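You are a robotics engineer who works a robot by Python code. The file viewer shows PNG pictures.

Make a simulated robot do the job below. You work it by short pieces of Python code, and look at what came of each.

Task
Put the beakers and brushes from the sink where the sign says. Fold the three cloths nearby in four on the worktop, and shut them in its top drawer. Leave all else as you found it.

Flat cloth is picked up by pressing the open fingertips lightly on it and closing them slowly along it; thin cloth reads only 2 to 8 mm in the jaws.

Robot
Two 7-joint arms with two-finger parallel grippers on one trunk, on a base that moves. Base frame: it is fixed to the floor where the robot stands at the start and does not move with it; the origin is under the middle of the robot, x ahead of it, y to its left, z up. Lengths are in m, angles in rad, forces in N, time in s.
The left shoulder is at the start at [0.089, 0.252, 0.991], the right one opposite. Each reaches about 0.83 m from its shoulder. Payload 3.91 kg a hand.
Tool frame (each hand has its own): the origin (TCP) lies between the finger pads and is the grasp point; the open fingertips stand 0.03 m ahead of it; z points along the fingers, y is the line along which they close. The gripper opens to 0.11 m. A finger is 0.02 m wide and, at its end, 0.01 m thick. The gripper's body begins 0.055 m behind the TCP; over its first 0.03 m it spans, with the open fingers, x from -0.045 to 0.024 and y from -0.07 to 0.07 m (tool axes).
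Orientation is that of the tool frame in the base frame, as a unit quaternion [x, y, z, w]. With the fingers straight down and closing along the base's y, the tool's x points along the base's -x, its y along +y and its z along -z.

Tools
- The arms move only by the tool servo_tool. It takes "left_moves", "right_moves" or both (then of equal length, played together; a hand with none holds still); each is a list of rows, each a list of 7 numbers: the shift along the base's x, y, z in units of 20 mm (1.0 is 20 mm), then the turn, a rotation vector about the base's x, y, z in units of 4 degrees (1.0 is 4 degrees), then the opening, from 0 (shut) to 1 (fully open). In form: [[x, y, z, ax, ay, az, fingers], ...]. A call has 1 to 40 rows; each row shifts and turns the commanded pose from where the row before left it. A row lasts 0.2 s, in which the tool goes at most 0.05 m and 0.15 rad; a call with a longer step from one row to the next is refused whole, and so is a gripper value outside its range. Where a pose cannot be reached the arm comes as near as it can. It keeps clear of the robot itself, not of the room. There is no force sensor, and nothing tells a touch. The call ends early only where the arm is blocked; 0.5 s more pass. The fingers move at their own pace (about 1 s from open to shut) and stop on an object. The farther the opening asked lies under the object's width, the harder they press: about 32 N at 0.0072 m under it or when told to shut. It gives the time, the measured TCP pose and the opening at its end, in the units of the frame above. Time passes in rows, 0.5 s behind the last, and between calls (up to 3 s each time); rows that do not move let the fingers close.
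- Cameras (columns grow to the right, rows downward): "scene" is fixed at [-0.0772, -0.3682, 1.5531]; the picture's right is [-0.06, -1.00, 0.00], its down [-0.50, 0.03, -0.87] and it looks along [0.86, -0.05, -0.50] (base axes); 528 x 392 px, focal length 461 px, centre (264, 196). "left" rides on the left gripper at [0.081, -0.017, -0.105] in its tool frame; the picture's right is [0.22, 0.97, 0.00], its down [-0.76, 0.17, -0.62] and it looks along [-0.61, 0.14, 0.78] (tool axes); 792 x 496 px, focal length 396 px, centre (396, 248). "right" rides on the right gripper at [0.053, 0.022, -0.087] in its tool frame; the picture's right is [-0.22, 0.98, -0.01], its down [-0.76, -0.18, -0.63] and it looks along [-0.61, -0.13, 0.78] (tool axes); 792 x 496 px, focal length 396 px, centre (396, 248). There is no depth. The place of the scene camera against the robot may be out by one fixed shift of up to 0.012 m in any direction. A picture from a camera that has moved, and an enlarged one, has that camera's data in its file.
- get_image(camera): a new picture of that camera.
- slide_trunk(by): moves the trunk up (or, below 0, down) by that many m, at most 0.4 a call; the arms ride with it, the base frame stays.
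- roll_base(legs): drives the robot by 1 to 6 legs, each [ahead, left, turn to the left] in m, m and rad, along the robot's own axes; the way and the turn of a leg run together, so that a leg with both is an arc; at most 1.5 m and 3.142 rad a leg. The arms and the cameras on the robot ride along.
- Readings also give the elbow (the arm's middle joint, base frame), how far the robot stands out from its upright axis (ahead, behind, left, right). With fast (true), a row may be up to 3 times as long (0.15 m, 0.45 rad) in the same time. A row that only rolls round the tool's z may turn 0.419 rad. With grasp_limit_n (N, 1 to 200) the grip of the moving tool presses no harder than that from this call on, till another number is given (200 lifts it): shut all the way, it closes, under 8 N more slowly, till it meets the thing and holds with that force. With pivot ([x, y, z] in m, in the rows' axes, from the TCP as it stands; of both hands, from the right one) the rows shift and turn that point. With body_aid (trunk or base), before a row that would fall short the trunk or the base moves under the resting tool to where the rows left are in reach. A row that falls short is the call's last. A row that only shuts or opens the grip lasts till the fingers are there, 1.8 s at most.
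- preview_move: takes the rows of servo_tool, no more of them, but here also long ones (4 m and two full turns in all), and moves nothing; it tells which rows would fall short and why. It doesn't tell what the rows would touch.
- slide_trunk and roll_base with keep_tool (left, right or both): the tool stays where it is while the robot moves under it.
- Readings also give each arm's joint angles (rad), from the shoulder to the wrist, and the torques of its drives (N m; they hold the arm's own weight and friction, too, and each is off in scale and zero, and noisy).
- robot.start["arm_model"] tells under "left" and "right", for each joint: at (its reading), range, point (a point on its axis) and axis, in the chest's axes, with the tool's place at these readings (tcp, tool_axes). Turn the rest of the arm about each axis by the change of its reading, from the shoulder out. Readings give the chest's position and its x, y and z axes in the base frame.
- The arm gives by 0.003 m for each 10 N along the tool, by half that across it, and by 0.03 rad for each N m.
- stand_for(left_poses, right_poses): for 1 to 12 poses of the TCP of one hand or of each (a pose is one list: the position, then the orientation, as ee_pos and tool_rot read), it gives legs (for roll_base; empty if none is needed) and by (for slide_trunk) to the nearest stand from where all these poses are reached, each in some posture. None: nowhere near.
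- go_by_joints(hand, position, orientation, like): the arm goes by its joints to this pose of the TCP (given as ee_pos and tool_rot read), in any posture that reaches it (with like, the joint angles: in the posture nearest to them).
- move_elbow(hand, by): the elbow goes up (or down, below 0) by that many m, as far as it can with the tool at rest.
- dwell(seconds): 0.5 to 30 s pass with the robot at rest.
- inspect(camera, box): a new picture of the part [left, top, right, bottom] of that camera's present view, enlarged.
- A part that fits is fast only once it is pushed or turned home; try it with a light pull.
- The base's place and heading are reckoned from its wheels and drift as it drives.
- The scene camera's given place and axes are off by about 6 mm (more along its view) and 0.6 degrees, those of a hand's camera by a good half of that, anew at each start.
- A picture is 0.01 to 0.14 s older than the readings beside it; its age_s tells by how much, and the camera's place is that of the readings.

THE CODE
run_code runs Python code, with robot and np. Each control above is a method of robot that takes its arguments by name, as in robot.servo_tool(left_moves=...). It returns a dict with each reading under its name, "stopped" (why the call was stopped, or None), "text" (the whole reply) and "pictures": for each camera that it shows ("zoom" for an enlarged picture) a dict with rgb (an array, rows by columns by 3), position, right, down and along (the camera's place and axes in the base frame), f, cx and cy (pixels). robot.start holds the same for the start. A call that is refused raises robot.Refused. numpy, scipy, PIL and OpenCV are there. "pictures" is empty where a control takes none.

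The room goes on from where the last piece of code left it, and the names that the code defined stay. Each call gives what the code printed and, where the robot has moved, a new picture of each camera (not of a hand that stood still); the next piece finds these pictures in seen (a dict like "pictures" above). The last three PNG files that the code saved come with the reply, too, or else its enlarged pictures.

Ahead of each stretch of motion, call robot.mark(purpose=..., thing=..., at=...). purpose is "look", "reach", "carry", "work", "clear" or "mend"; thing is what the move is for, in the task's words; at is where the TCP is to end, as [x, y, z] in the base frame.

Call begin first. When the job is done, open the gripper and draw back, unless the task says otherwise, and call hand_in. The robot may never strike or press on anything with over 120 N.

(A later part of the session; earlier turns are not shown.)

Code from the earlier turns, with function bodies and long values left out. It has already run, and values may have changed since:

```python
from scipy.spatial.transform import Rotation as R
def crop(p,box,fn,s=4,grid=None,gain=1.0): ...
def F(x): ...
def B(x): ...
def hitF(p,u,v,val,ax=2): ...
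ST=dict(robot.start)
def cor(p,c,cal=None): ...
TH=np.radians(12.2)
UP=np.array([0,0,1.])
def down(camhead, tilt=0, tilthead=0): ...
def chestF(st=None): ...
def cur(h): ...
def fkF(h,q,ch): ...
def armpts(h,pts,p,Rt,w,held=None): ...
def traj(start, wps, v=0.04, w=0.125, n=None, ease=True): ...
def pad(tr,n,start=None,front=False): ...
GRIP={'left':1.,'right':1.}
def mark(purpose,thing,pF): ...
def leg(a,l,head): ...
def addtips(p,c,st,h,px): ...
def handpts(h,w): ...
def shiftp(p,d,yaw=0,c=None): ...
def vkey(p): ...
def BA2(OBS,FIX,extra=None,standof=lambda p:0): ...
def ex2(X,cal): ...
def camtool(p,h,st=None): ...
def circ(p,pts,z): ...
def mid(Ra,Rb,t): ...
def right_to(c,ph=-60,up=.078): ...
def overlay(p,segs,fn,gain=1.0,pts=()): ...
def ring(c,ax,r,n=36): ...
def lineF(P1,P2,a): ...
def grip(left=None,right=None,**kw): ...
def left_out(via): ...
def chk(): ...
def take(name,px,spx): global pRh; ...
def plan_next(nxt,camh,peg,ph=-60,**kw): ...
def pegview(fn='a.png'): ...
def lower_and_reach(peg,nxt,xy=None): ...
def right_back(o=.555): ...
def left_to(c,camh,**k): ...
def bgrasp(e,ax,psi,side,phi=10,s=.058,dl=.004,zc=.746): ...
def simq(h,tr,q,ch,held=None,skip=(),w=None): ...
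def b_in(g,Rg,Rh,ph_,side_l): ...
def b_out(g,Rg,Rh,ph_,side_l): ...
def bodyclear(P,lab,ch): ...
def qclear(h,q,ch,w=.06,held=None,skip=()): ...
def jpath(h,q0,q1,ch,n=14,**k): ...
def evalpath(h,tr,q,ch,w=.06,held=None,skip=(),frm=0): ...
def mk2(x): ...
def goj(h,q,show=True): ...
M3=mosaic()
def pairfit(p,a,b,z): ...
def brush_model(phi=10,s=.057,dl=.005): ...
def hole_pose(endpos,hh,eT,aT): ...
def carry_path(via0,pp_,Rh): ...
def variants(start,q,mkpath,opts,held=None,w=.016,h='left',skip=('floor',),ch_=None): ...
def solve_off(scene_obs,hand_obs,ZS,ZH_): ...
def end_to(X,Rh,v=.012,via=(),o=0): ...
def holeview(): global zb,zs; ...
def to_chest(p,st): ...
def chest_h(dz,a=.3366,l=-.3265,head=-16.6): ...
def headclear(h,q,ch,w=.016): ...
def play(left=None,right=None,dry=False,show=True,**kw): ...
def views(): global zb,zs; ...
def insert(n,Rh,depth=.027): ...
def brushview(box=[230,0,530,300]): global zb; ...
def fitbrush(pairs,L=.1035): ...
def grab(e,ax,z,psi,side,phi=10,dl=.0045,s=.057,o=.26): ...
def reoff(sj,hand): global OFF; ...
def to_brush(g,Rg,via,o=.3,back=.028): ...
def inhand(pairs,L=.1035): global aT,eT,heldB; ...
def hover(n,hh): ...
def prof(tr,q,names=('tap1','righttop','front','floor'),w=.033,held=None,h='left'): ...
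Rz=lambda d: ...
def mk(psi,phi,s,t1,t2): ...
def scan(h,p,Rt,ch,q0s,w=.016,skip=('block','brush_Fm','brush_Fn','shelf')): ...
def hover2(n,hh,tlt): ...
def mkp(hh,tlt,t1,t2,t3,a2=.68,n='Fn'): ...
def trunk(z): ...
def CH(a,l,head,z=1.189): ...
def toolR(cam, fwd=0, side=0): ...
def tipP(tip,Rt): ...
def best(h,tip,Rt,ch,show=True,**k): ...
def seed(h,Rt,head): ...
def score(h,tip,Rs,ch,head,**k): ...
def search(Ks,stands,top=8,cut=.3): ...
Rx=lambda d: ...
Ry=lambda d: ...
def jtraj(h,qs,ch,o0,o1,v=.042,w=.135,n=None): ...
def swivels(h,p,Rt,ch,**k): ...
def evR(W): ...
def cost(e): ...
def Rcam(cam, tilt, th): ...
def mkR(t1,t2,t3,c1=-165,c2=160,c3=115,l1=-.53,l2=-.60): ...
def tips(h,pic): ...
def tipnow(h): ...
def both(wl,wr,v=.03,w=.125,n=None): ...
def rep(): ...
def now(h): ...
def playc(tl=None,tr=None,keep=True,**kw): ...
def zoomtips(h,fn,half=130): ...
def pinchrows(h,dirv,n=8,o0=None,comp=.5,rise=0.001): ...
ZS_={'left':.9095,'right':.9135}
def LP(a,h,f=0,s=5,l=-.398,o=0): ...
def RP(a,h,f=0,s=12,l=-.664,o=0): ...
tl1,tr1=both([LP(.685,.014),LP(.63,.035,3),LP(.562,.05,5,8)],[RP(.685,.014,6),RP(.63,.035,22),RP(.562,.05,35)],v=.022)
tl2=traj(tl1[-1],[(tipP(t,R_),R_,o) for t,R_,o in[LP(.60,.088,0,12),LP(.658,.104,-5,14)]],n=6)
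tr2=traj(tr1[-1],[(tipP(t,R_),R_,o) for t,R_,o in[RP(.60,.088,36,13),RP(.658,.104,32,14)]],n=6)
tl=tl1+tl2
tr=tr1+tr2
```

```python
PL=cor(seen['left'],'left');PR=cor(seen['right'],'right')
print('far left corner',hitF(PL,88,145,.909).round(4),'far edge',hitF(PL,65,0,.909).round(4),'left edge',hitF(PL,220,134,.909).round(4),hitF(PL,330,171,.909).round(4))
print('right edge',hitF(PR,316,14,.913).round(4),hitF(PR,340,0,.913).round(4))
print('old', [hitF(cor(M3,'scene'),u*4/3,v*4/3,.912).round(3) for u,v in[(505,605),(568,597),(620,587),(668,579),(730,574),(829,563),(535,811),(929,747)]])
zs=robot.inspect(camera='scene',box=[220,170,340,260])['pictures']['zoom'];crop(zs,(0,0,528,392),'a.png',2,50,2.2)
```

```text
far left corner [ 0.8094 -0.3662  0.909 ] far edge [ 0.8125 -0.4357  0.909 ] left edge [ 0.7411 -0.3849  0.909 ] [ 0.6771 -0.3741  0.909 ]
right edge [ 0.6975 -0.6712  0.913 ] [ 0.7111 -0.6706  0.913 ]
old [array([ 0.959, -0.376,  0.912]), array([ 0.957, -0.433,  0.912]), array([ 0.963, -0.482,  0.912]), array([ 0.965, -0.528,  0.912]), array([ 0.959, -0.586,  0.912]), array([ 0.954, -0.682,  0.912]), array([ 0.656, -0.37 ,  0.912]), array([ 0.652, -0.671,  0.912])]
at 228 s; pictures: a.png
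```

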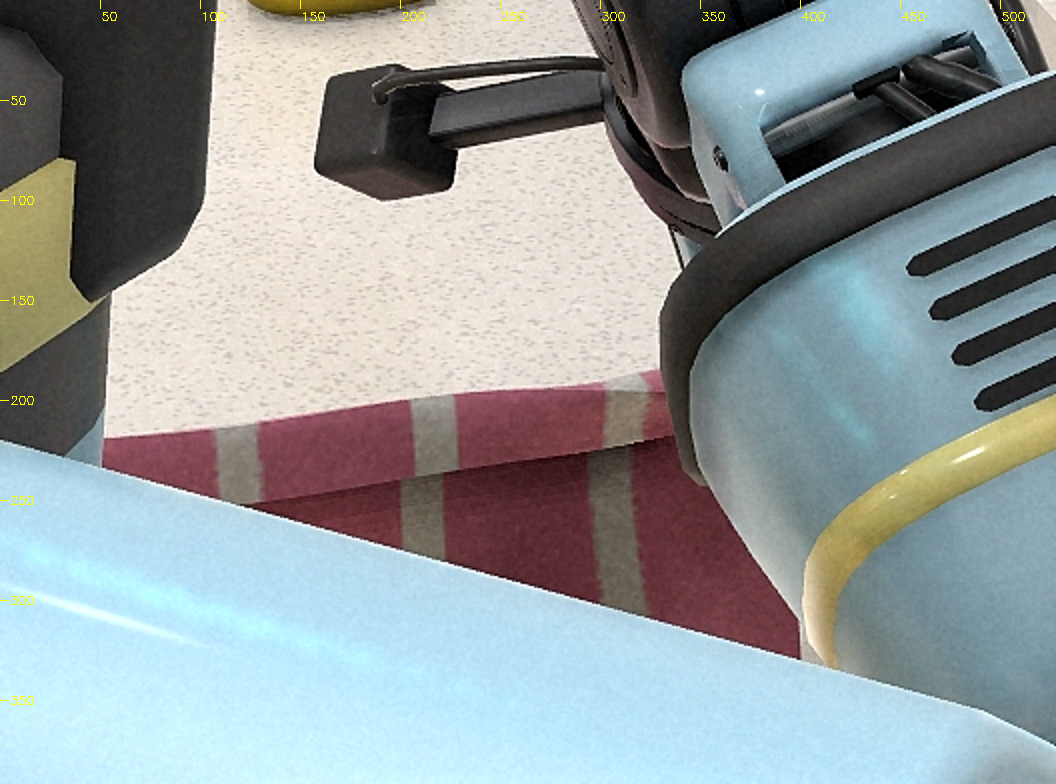

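```python
tl,tr=both([LP(.715,.075,-5,12,-.396),LP(.755,.035,-5,8,-.394),LP(.768,.012,-5,6,-.393)],[RP(.715,.078,31,13),RP(.755,.04,30,12),RP(.768,.018,29,11)],v=.02)
for h,t in(('left',tl),('right',tr)):
    e=evalpath(h,t,ST[h+'_joint angles'],chestF(),w=.008,skip=('front','righttop'));print(h,len(t),e['q'].round(2),'%.3f'%e['d'],e['wl'],'b %.3f mg %.2f'%(e['b'],e['mg']))
if 'every' in play(tl,tr,dry=True):
    mark('work','pink cloth',tl[-1][0]);r=playc(tl,tr);rep()
```

```text
left 9 [ 1.43  0.73 -1.43  1.59 -1.72  1.4  -0.  ] 0.097 ('tap1', 'elbow', 0) b 0.186 mg 0.49
right 9 [ 1.21 -0.07 -0.8   0.9   0.47 -1.22  1.57] 0.035 ('shelf', 'hand', 5) b 0.122 mg 0.33
preview 9 every row is in reach
t 230.0 stopped None
left F [ 0.7705 -0.3909  0.9506] z [-0.09 -0.1  -0.99] y [-1.    0.    0.09] open 0.0067 q [1.44, 0.73, -1.44, 1.59, -1.72, 1.4, -0.0] elb [ 0.76 -0.07  1.17]
right F [ 0.7484 -0.6576  0.9572] z [ 0.48 -0.19 -0.86] y [0.87 0.01 0.49] open 0.0074 q [1.21, -0.06, -0.81, 0.9, 0.47, -1.22, 1.58] elb [ 0.35 -0.59  1.09]
base F [ 0.2585 -0.2248] -41.5 chest [ 0.2548 -0.2218  1.2515] tilt 10.5 out [0.69, 0.28, 0.52, 0.32] [-0.501, 0.014]
 miss left [-0.1 -1.  -0.6] 0.25
 miss right [ 0.7  0.7 -0.1] 0.37
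 tip left [ 0.7679 -0.3939  0.9209] tq [18.5, 1.8, 7.1, 1.9, 0.1, -0.2, -0.3]
 tip right [ 0.7628 -0.6634  0.9315] tq [19.4, -2.3, 4.4, 6.8, -0.4, 0.5, 0.0]
at 230 s; pictures: scene, right, left
```

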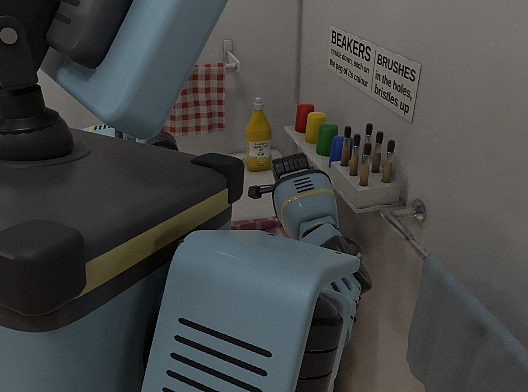

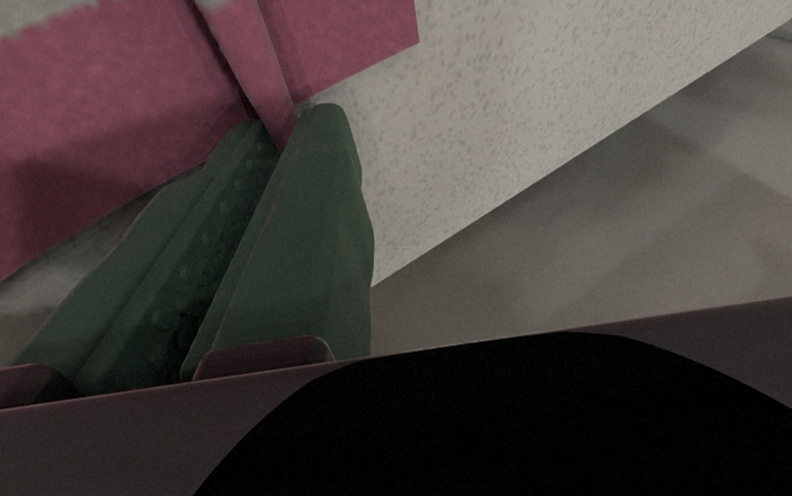

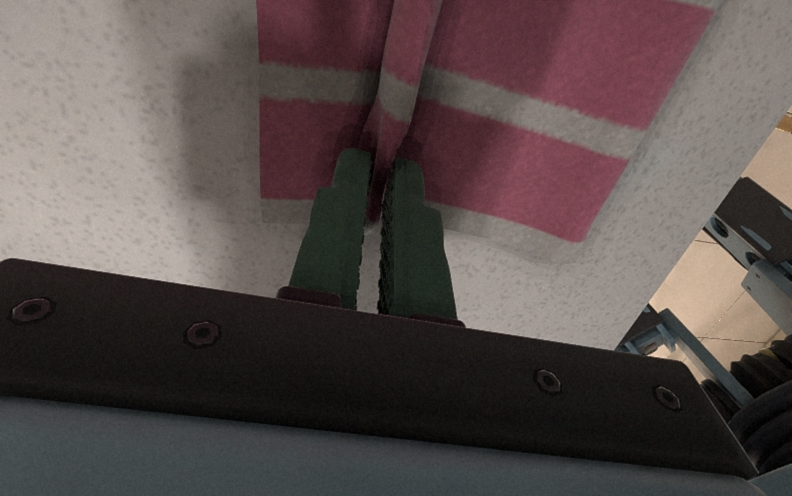

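```python
PL=cor(seen['left'],'left');PR=cor(seen['right'],'right')
print('L far corner',hitF(PL,262,222,.909).round(4),'fold',hitF(PL,575,262,.918).round(4),hitF(PL,712,8,.918).round(4))
print('R far corner',hitF(PR,419,42,.913).round(4),'top side edge',hitF(PR,0,282,.92).round(4),hitF(PR,200,166,.918).round(4))
```

```text
L far corner [ 0.8093 -0.3635  0.909 ] fold [ 0.6718 -0.3684  0.918 ] [ 0.6738 -0.4689  0.918 ]
R far corner [ 0.8147 -0.6624  0.913 ] top side edge [ 0.6884 -0.6658  0.92  ] [ 0.7405 -0.6636  0.918 ]
at 230 s; pictures: none, as the robot has not moved
```

```python
o_r=.26
tl0,tr0=both([LP(.776,.011,-5,6,-.393,o_r)],[RP(.779,.021,30,11,-.664,o_r)],n=3)
tl1=traj(tl0[-1],[(tipP(t,R_),R_,o) for t,R_,o in[LP(.803,.011,-5,6,-.393,o_r),LP(.824,.022,-3,6,-.393,o_r),LP(.815,.11,0,10,-.42,.31)]],n=9)
tr1=traj(tr0[-1],[(tipP(t,R_),R_,o) for t,R_,o in[RP(.806,.022,35,11,-.664,o_r),RP(.824,.034,39,11,-.664,o_r),RP(.76,.11,34,0,-.645,.31)]],n=9)
tl=tl0+tl1;tr=tr0+tr1
for h,t in(('left',tl),('right',tr)):
    e=evalpath(h,t,ST[h+'_joint angles'],chestF(),w=.03,skip=('front','righttop'));print(h,len(t),e['q'].round(2),'%.3f'%e['d'],e['wl'],'b %.3f mg %.2f'%(e['b'],e['mg']),e['qs'][:,3].min().round(2))
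print([(t[0]+t[1][:,2]*.03).round(3).tolist() for t in tr])
print(play(tl,tr,dry=True))
```

```text
left 12 [ 1.6   0.71 -1.37  1.51 -1.68  1.49 -0.06] 0.096 ('tap1', 'elbow', 9) b 0.223 mg 0.52 1.42
right 12 [ 1.25  0.01 -0.69  1.12  0.68 -1.39  1.52] 0.033 ('shelf', 'hand', 7) b 0.122 mg 0.23 0.65
[[0.766, -0.664, 0.932], [0.771, -0.664, 0.934], [0.773, -0.664, 0.934], [0.784, -0.664, 0.935], [0.803, -0.664, 0.936], [0.818, -0.664, 0.949], [0.815, -0.661, 0.969], [0.805, -0.657, 0.986], [0.791, -0.653, 1.0], [0.774, -0.649, 1.012], [0.76, -0.646, 1.02], [0.754, -0.645, 1.024]]
preview 12 every row is in reach
every row is in reach
at 230 s; pictures: scene
```

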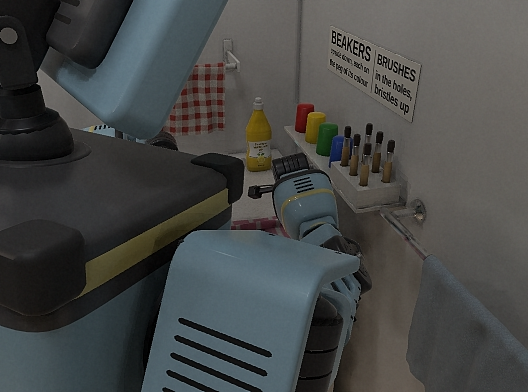

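```python
tr1=traj(tr0[-1],[(tipP(t,R_),R_,o) for t,R_,o in[RP(.806,.022,35,11,-.664,o_r),RP(.822,.034,39,11,-.664,o_r),RP(.76,.10,34,6,-.62,.31)]],n=9);tr=tr0+tr1
mark('clear','pink cloth',tl[-1][0]);r=playc(tl,tr,keep=False)
```

```text
t 233.5 stopped None
left F [ 0.8155 -0.4153  1.0485] z [-0.   -0.17 -0.99] y [-1.  0.  0.] open 0.0336 q [1.59, 0.7, -1.36, 1.51, -1.69, 1.5, -0.07] elb [ 0.77 -0.08  1.21]
right F [ 0.7389 -0.6161  1.0378] z [ 0.56 -0.1  -0.82] y [0.83 0.01 0.56] open 0.0334 q [1.2, -0.02, -0.76, 1.22, 0.54, -1.4, 1.65] elb [ 0.34 -0.6   1.09]
base F [ 0.2585 -0.2248] -41.5 chest [ 0.2548 -0.222   1.2514] tilt 10.5 out [0.66, 0.28, 0.52, 0.32] [-0.501, 0.014]
 miss left [ 0.5 -0.5 -0.5] 0.4
 miss right [ 1.6  0.8 -0.4] 0.41
at 234 s; pictures: scene, right, left
```

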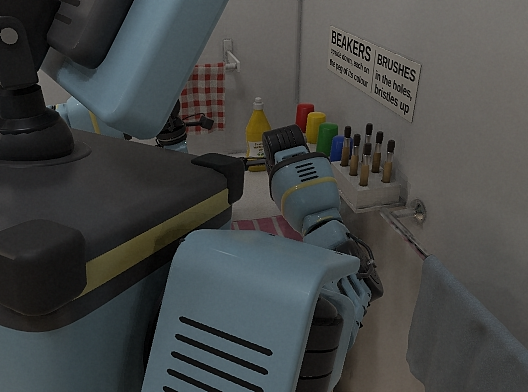

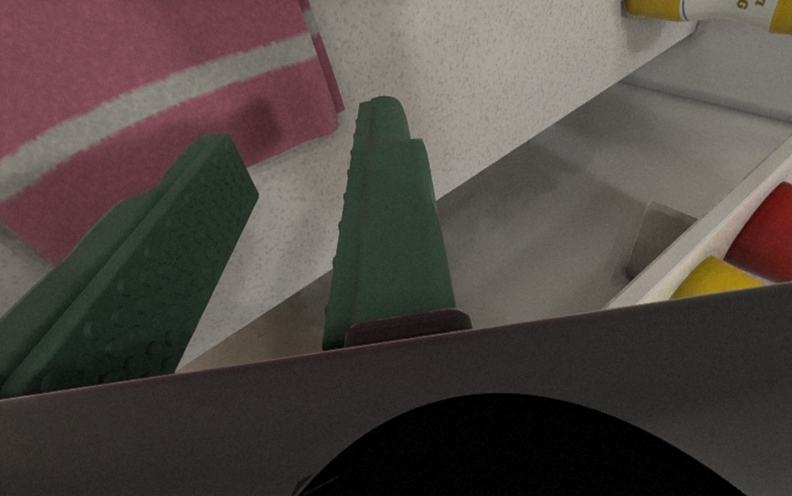

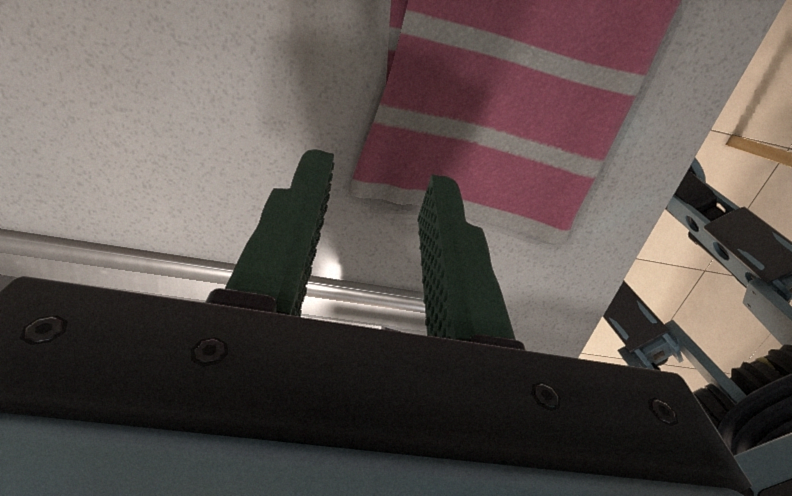

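```python
PL=cor(seen['left'],'left');PR=cor(seen['right'],'right')
print('L far',hitF(PL,350,195,.913).round(4),'near',hitF(PL,565,243,.916).round(4),'far mid',hitF(PL,409,0,.913).round(4),hitF(PL,390,0,.909).round(4))
print('R far top',hitF(PR,338,130,.917).round(4),'bottom',hitF(PR,345,110,.913).round(4),'near',hitF(PR,53,265,.92).round(4),hitF(PR,0,222,.92).round(4),'side',hitF(PR,248,168,.917).round(4))
ch=chestF()
def seq(h,poses,q=None,w=.03,skip=('front','righttop'),v=.03,start=None):
    tr=traj(start or now(h),[(tipP(t,R_),R_,o) for t,R_,o in poses],v=v);e=evalpath(h,tr,ST[h+'_joint angles'] if q is None else q,ch,w=w,skip=skip)
    print(h,len(tr),e['q'].round(2).tolist(),'%.3f'%e['d'],e['wl'],'b %.3f mg %.2f err %.3f'%(e['b'],e['mg'],e['err']),'q4min %.2f'%e['qs'][:,3].min());return tr,e
for yaw,t in((-15,15),(-22,22),(-25,25),(-30,22),(-20,30)):
    Rf=down(yaw,t,yaw);tr,e=seq('left',[([.80,-.58,.99],mid(now('left')[1],Rf,.8),.36),([.79,-.655,.95],Rf,.36),([.79,-.655,.912],Rf,.36)])
for yaw,t in((-10,25),(-18,25),(-18,35),(-10,35)):
    Rn=down(180+yaw,t,yaw);tr,e=seq('right',[([.69,-.645,.96],Rn,.36),([.69,-.65,.917],Rn,.36)])
```

```text
L far [ 0.8246 -0.3737  0.913 ] near [ 0.6709 -0.3679  0.916 ] far mid [ 0.8109 -0.4867  0.913 ] [ 0.8206 -0.4849  0.909 ]
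R far top [ 0.8051 -0.6676  0.917 ] bottom [ 0.8144 -0.6613  0.913 ] near [ 0.6641 -0.6598  0.92  ] [ 0.6638 -0.6355  0.92  ] side [ 0.7533 -0.6631  0.917 ]
left 15 [1.55, -0.19, -1.58, 0.39, -1.93, 1.2, 1.11] 0.016 ('shelf', 'hand', 12) b 0.126 mg 0.22 err 0.031 q4min 0.39
left 14 [1.51, -0.28, -1.42, 0.23, -2.16, 1.13, 0.95] 0.025 ('shelf', 'hand', 11) b 0.116 mg 0.12 err 0.010 q4min 0.23
left 14 [1.51, -0.31, -1.44, 0.19, -2.16, 1.08, 0.91] 0.029 ('shelf', 'hand', 11) b 0.113 mg 0.09 err 0.002 q4min 0.19
left 13 [1.51, -0.24, -1.45, 0.29, -2.09, 1.12, 0.82] 0.030 ('shelf', 'hand', 10) b 0.118 mg 0.13 err 0.006 q4min 0.24
left 14 [1.49, -0.26, -1.47, 0.34, -2.3, 1.12, 1.14] 0.029 ('shelf', 'hand', 11) b 0.118 mg 0.14 err 0.000 q4min 0.34
right 15 [1.22, 0.22, -1.08, 1.25, 0.82, -1.29, 0.32] 0.021 ('towel', 'elbow', 12) b 0.127 mg 0.40 err 0.000 q4min 1.23
right 14 [1.22, 0.2, -1.09, 1.27, 0.75, -1.33, 0.49] 0.025 ('towel', 'elbow', 11) b 0.127 mg 0.40 err 0.000 q4min 1.23
right 14 [1.16, 0.29, -1.13, 1.42, 0.63, -1.18, 0.6] 0.011 ('towel', 'elbow', 10) b 0.127 mg 0.40 err 0.000 q4min 1.24
right 15 [1.16, 0.31, -1.11, 1.41, 0.73, -1.13, 0.41] 0.006 ('towel', 'elbow', 11) b 0.127 mg 0.40 err 0.000 q4min 1.24
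at 234 s; pictures: none, as the robot has not moved
```

```python
def pair(tl,tr,ql=None,qr=None,w=.045,skip=('front','righttop'),ch_=None,show=True):
    ch_=ch_ or chestF();out={};Ps={}
    for h,t,q in(('left',tl,ql),('right',tr,qr)):
        n=max(len(tl or []),len(tr or []));t=pad(t,n) if t else [now(h)]*n
        e=evalpath(h,t,ST[h+'_joint angles'] if q is None else q,ch_,w=w,skip=skip);out[h]=e
        Ps[h]=[armpts(h,fkF(h,qq,ch_)[2],x[0],x[1],max(x[2]*.11,.01),None)[0] for qq,x in zip(e['qs'],t)]
        if show:print(h,len(t),e['q'].round(2).tolist(),'%.3f'%e['d'],e['wl'],'b %.3f mg %.2f err %.3f'%(e['b'],e['mg'],e['err']),'q4 %.2f-%.2f'%(e['qs'][:,3].min(),e['qs'][:,3].max()))
    d=[(np.linalg.norm(a[:,None,:3]-b[None,:,:3],axis=2)-a[:,None,3]-b[None,:,3]).min() for a,b in zip(Ps['left'],Ps['right'])]
    out['dd']=min(d)
    if show:print(' apart %.3f at row %d'%(min(d),int(np.argmin(d))))
    return out
def then(t,ws,**k): return traj(t[-1],[(tipP(a,b),b,c) for a,b,c in ws],**k)
RF0=down(0,0,0)
for fN,yN in((25,0),(30,0),(35,0)):
    RN0=down(180+yN,fN,yN)
    tl,tr=both([([.792,-.385,.955],Rx(6)@RF0,.45)],[([.715,-.50,1.0],mid(now('right')[1],RN0,.6),.42),([.692,-.385,.96],Rx(6)@RN0,.45)])
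    print(fN);o=pair(tl,tr)
    tl2=then(tl,[([.792,-.405,.915],Rx(18)@RF0,.1),([.792,-.52,1.02],Rx(22)@RF0,.1),([.79,-.62,.935],Rx(26)@RF0,.1),([.79,-.665,.94],Rx(32)@RF0,.3)],n=16)
    tr2=then(tr,[([.692,-.405,.92],Rx(18)@RN0,.1),([.692,-.52,1.02],Rx(10)@RN0,.1),([.69,-.62,.935],Rx(0)@RN0,.1),([.69,-.665,.94],Rx(8)@RN0,.3)],n=16)
    o2=pair(tl2,tr2,o['left']['q'],o['right']['q'],w=.02)
```

```text
25
left 15 [1.44, 0.76, -1.35, 1.63, -1.79, 1.49, 1.57] 0.096 ('tap1', 'elbow', 4) b 0.222 mg 0.51 err 0.000 q4 1.51-1.63
right 15 [1.27, -0.13, -1.34, 1.51, 0.68, -1.56, 0.73] 0.069 ('towel', 'elbow', 5) b 0.118 mg 0.27 err 0.000 q4 1.24-1.53
 apart 0.043 at row 9
left 16 [1.45, 0.06, -1.24, 0.63, -1.8, 0.98, 1.2] 0.059 ('shelf', 'hand', 15) b 0.144 mg 0.46 err 0.000 q4 0.63-1.66
right 16 [1.31, 0.26, -1.18, 1.28, 0.87, -1.28, 0.18] 0.013 ('towel', 'elbow', 15) b 0.115 mg 0.25 err 0.000 q4 1.28-1.55
 apart 0.052 at row 10
30
left 15 [1.44, 0.76, -1.35, 1.63, -1.79, 1.49, 1.57] 0.096 ('tap1', 'elbow', 4) b 0.222 mg 0.51 err 0.000 q4 1.51-1.63
right 15 [1.25, -0.09, -1.36, 1.59, 0.61, -1.51, 0.77] 0.067 ('towel', 'elbow', 5) b 0.119 mg 0.31 err 0.000 q4 1.25-1.60
 apart 0.049 at row 9
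left 16 [1.45, 0.06, -1.24, 0.63, -1.8, 0.98, 1.2] 0.059 ('shelf', 'hand', 15) b 0.144 mg 0.46 err 0.000 q4 0.63-1.66
right 16 [1.29, 0.32, -1.2, 1.36, 0.85, -1.18, 0.21] 0.003 ('towel', 'elbow', 15) b 0.116 mg 0.29 err 0.000 q4 1.36-1.63
 apart 0.060 at row 10
35
left 15 [1.44, 0.76, -1.35, 1.63, -1.79, 1.49, 1.57] 0.096 ('tap1', 'elbow', 4) b 0.222 mg 0.51 err 0.000 q4 1.51-1.63
right 15 [1.23, -0.05, -1.39, 1.65, 0.53, -1.45, 0.81] 0.064 ('towel', 'elbow', 6) b 0.119 mg 0.35 err 0.000 q4 1.25-1.65
 apart 0.053 at row 9
left 16 [1.45, 0.06, -1.24, 0.63, -1.8, 0.98, 1.2] 0.059 ('shelf', 'hand', 15) b 0.144 mg 0.46 err 0.000 q4 0.63-1.66
right 16 [1.28, 0.37, -1.23, 1.42, 0.83, -1.08, 0.25] -0.006 ('towel', 'elbow', 15) b 0.116 mg 0.33 err 0.000 q4 1.42-1.70
 apart 0.069 at row 10
at 234 s; pictures: none, as the robot has not moved
```

```python
RN0=down(180,27,0)
tl,tr=both([([.792,-.385,.955],Rx(6)@RF0,.45)],[([.712,-.50,1.0],mid(now('right')[1],RN0,.6),.42),([.692,-.385,.96],Rx(6)@RN0,.45)],v=.04)
o=pair(tl,tr)
if 'every' in play(tl,tr,dry=True):
    mark('reach','pink cloth',tl[-1][0]);r=playc(tl,tr,keep=False)
```

```text
left 15 [1.44, 0.76, -1.35, 1.63, -1.79, 1.49, 1.57] 0.096 ('tap1', 'elbow', 4) b 0.222 mg 0.51 err 0.000 q4 1.51-1.63
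right 15 [1.26, -0.11, -1.35, 1.54, 0.65, -1.54, 0.75] 0.067 ('towel', 'elbow', 5) b 0.119 mg 0.29 err 0.000 q4 1.25-1.57
 apart 0.048 at row 9
preview 15 every row is in reach
t 237.2 stopped None
left F [ 0.7918 -0.3818  0.9847] z [ 0.01 -0.1  -1.  ] y [ 0.01 -1.    0.1 ] open 0.0486 q [1.45, 0.76, -1.35, 1.64, -1.8, 1.49, 1.58] elb [ 0.76 -0.06  1.17]
right F [ 0.6785 -0.3818  0.9865] z [ 0.46 -0.1  -0.88] y [ 0.01  0.99 -0.11] open 0.0494 q [1.25, -0.12, -1.34, 1.54, 0.63, -1.55, 0.75] elb [ 0.36 -0.56  1.1 ]
base F [ 0.2585 -0.2248] -41.5 chest [ 0.2548 -0.2219  1.2515] tilt 10.5 out [0.56, 0.28, 0.53, 0.31] [-0.501, 0.014]
 miss left [-0.2  0.1 -0.1] 0.55
 miss right [ 0.2  0.4 -0.1] 0.5
at 237 s; pictures: scene, right, left
```

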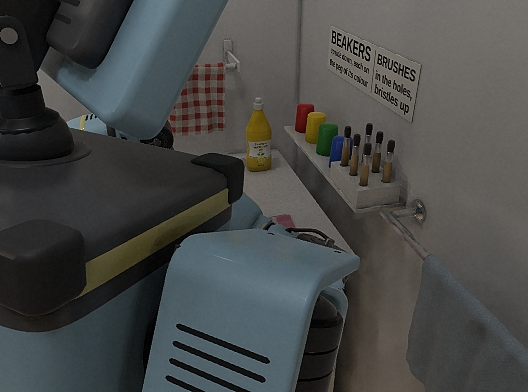

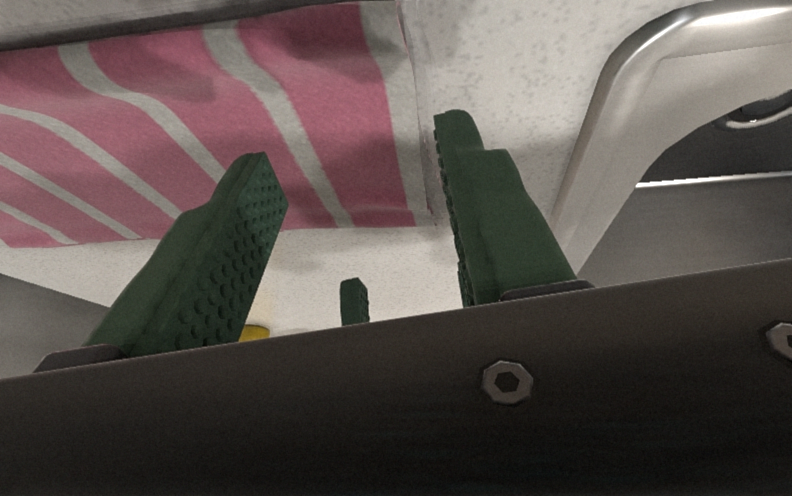

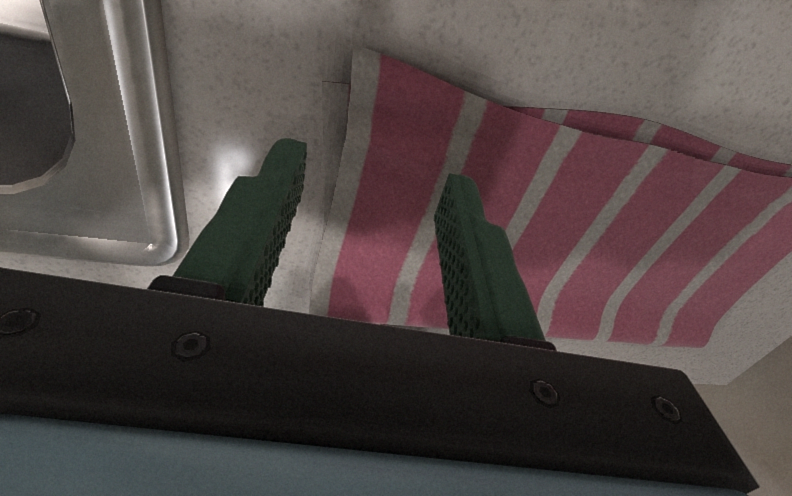

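```python
zL=robot.inspect(camera='left',box=[250,30,490,180])['pictures']['zoom'];crop(zL,(0,0,792,496),'a.png',2,40,2.0)
zR=robot.inspect(camera='right',box=[240,0,640,250])['pictures']['zoom'];crop(zR,(0,0,792,496),'b.png',2,40,1.5)
PL=cor(seen['left'],'left');PR=cor(seen['right'],'right')
print('L bottom',hitF(PL,323,81,.909).round(4),'top',hitF(PL,354,48,.913).round(4),'top edge',hitF(PL,341,160,.913).round(4),'near',hitF(PL,310,312,.916).round(4))
print('R top edge',hitF(PR,399,20,.92).round(4),hitF(PR,415,70,.918).round(4),hitF(PR,428,205,.917).round(4),'fold',hitF(PR,360,2,.922).round(4),hitF(PR,200,24,.922).round(4))
```

```text
L bottom [ 0.8105 -0.3633  0.909 ] top [ 0.8261 -0.3735  0.913 ] top edge [ 0.7788 -0.375   0.913 ] near [ 0.6781 -0.3702  0.916 ]
R top edge [ 0.6777 -0.3689  0.92  ] [ 0.6987 -0.3673  0.918 ] [ 0.7947 -0.3749  0.917 ] fold [ 0.6688 -0.3784  0.922 ] [ 0.6659 -0.4272  0.922 ]
at 237 s; pictures: a.png, b.png
```

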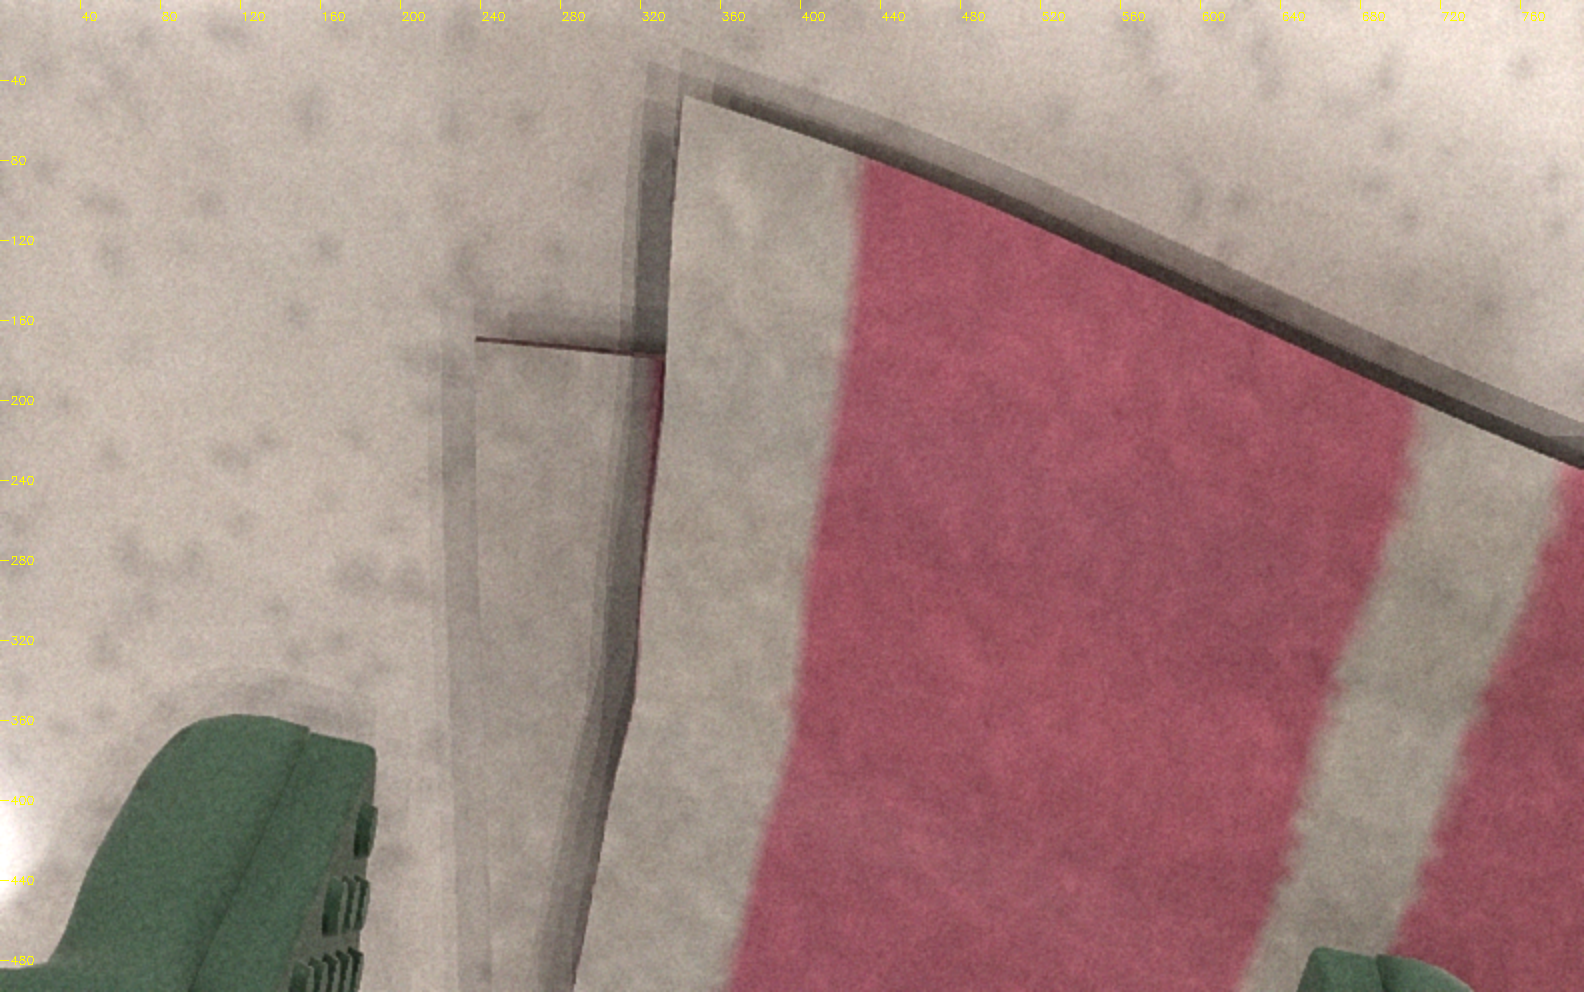

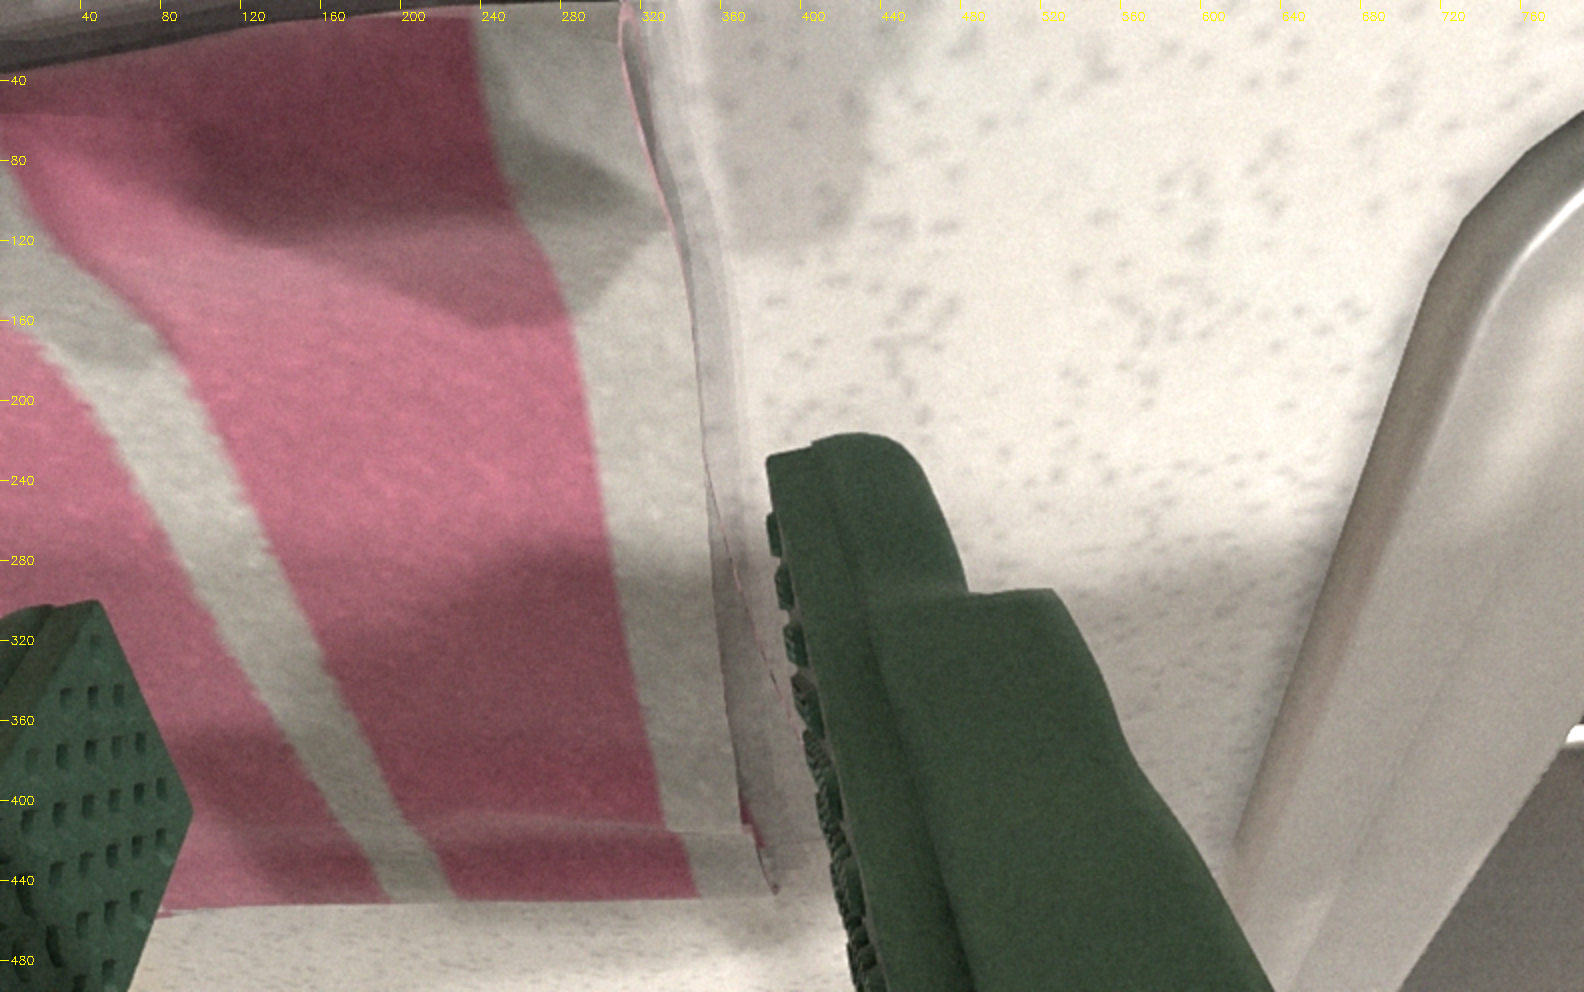

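```python
def scoopP(Pin,out,R0_,g,diff=.0043,cap=20):
    out=np.array(out,float);out/=np.linalg.norm(out);th=min(np.arcsin(diff/(g+.004)),np.radians(cap))
    Rt=R.from_rotvec(np.cross(UP,out)*th).as_matrix();return np.array(Pin)+Rt@out*g/2,Rt@R0_
def scooprows(Pin,out,R0_,g0,gend=.012,n=10,diff=.0043,rise=0.,cap=20):
    rows_=[]
    for i in range(n):
        g=g0*(1-(i+1)/n);gl=max(g0*(1-(i+1.5)/n),gend);t,R_=scoopP(np.array(Pin)+UP*rise*(i+1)/n,out,R0_,gl,diff,cap);rows_.append((tipP(t,R_),R_,g/.11))
    return rows_+[rows_[-1]]
g0=.05
PF=np.array([.79,-.411,.9085]);PN=np.array([.697,-.413,.917])
tF,RF=scoopP(PF,[0,1,0],RF0,g0);tN,RN=scoopP(PN,[0,1,0],RN0,g0);print(tF,tN)
rep()
tl,tr=both([(tF+UP*.012,RF,g0/.11),(tF,RF,g0/.11)],[(tN+UP*.012,RN,g0/.11),(tN,RN,g0/.11)],v=.012)
mark('reach','pink cloth',tl[-1][0]);r=playc(tl,tr);rep()
zL=zoomtips('left','a.png');zR=zoomtips('right','b.png',200)
```

```text
[ 0.79       -0.38607939  0.90650926] [ 0.697      -0.38807939  0.91500926]
 tip left [ 0.8554  0.284  -0.9352] tq [17.9, 1.2, 7.2, 0.9, 0.1, -0.3, -0.4]
 tip right [ 0.7579  0.3055 -0.9386] tq [14.3, -4.7, 7.8, 4.7, -0.4, 0.3, 0.0]
STOPPED stopped in row 8 (right hand): the arm was blocked; the commanded pose is now the measured one ['stopped in row 8 (right hand): the arm was blocked; the commanded pose is now the measured one']
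 miss left [   65.1   658.9 -1857. ] 173.21
 miss right [   61.2   684.1 -1869.6] 172.06
 tip left [ 0.8556  0.2739 -0.8906] tq [15.2, 4.4, 4.5, -0.0, -0.5, 0.3, -0.4]
 tip right [ 0.7594  0.2937 -0.9022] tq [10.7, -5.7, 4.5, 3.6, -0.1, 0.6, -0.1]
at 239 s; pictures: scene, right, left, a.png, b.png
```

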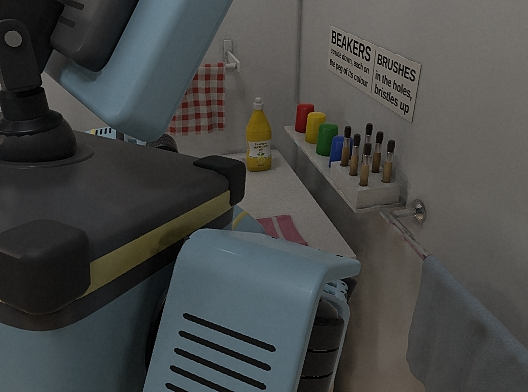

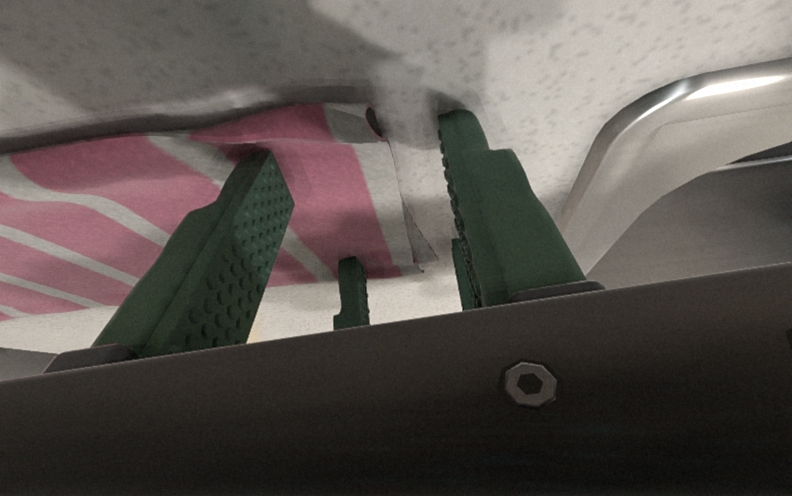

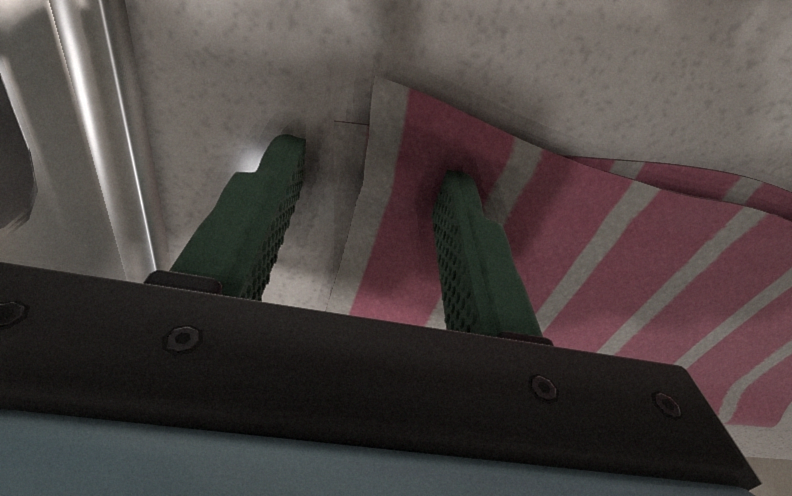

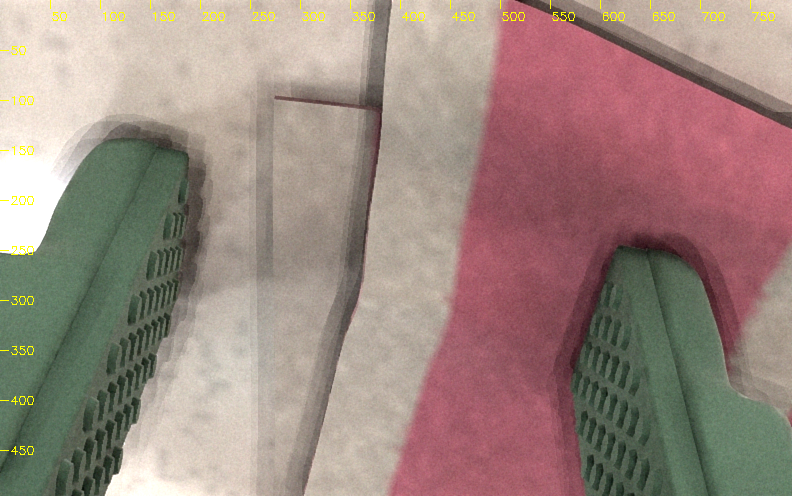

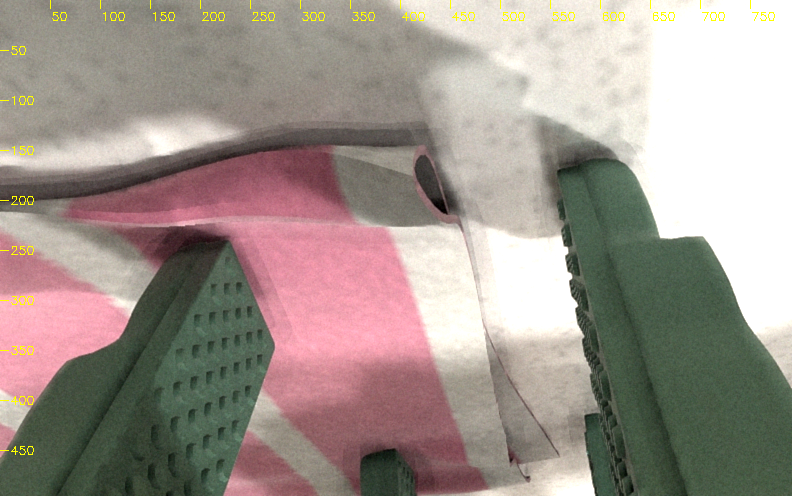

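```python
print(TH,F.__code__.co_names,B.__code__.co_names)
for sg in(1,-1):
    RF=R.from_rotvec([0,0,sg*np.radians(12.2)]).as_matrix()
    x=F(np.array([-0.0772,-0.3682,1.5531]));print(sg,x)
    if abs(x[0]+.1533)<.001:break
print(B(x))
import copy
_FRAME=RF.copy()
_play0=play
def play(*a,**k):
    assert np.allclose(RF,_FRAME),'frame changed'
    return _play0(*a,**k)
HOLD={'left':None,'right':None}
print(r['text'])
rep()
for h in('left','right'):print(h,cur(h)[1].round(3).tolist(),GRIP[h],ST[h+'_opening'])
```

```text
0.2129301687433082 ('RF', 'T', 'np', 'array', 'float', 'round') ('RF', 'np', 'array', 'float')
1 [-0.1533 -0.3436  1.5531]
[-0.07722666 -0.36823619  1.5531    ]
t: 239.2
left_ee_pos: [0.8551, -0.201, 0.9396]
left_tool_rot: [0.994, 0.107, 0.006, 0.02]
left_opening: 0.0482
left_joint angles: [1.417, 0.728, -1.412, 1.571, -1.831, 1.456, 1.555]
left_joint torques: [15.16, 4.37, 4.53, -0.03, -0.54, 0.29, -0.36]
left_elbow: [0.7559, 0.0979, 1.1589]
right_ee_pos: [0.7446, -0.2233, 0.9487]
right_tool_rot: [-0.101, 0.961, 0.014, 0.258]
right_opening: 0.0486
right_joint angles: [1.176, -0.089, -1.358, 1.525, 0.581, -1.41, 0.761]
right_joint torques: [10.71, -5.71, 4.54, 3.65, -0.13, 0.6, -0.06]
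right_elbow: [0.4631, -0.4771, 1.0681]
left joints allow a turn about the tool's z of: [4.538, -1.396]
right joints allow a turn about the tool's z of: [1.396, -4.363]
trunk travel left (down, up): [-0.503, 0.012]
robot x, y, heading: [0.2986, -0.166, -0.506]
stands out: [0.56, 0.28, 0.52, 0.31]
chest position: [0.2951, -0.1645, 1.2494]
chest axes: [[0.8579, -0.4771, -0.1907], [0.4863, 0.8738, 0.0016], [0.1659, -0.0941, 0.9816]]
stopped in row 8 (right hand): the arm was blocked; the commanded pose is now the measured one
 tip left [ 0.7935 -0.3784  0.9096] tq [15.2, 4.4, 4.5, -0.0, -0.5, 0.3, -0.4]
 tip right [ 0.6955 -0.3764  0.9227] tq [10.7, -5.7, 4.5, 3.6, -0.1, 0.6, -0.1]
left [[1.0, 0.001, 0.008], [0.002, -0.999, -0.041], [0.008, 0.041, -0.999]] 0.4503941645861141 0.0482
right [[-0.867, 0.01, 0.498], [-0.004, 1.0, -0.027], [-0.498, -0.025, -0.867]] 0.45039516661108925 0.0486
at 239 s; pictures: none, as the robot has not moved
```

```python
zR=robot.inspect(camera='right',box=[335,215,467,298])['pictures']['zoom'];crop(zR,(0,0,zR['rgb'].shape[1],496),'b.png',2,40,1.3)
zL=robot.inspect(camera='left',box=[290,70,422,153])['pictures']['zoom'];crop(zL,(0,0,zL['rgb'].shape[1],496),'a.png',2,40,2.0)
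```

```text
at 239 s; pictures: b.png, a.png
```

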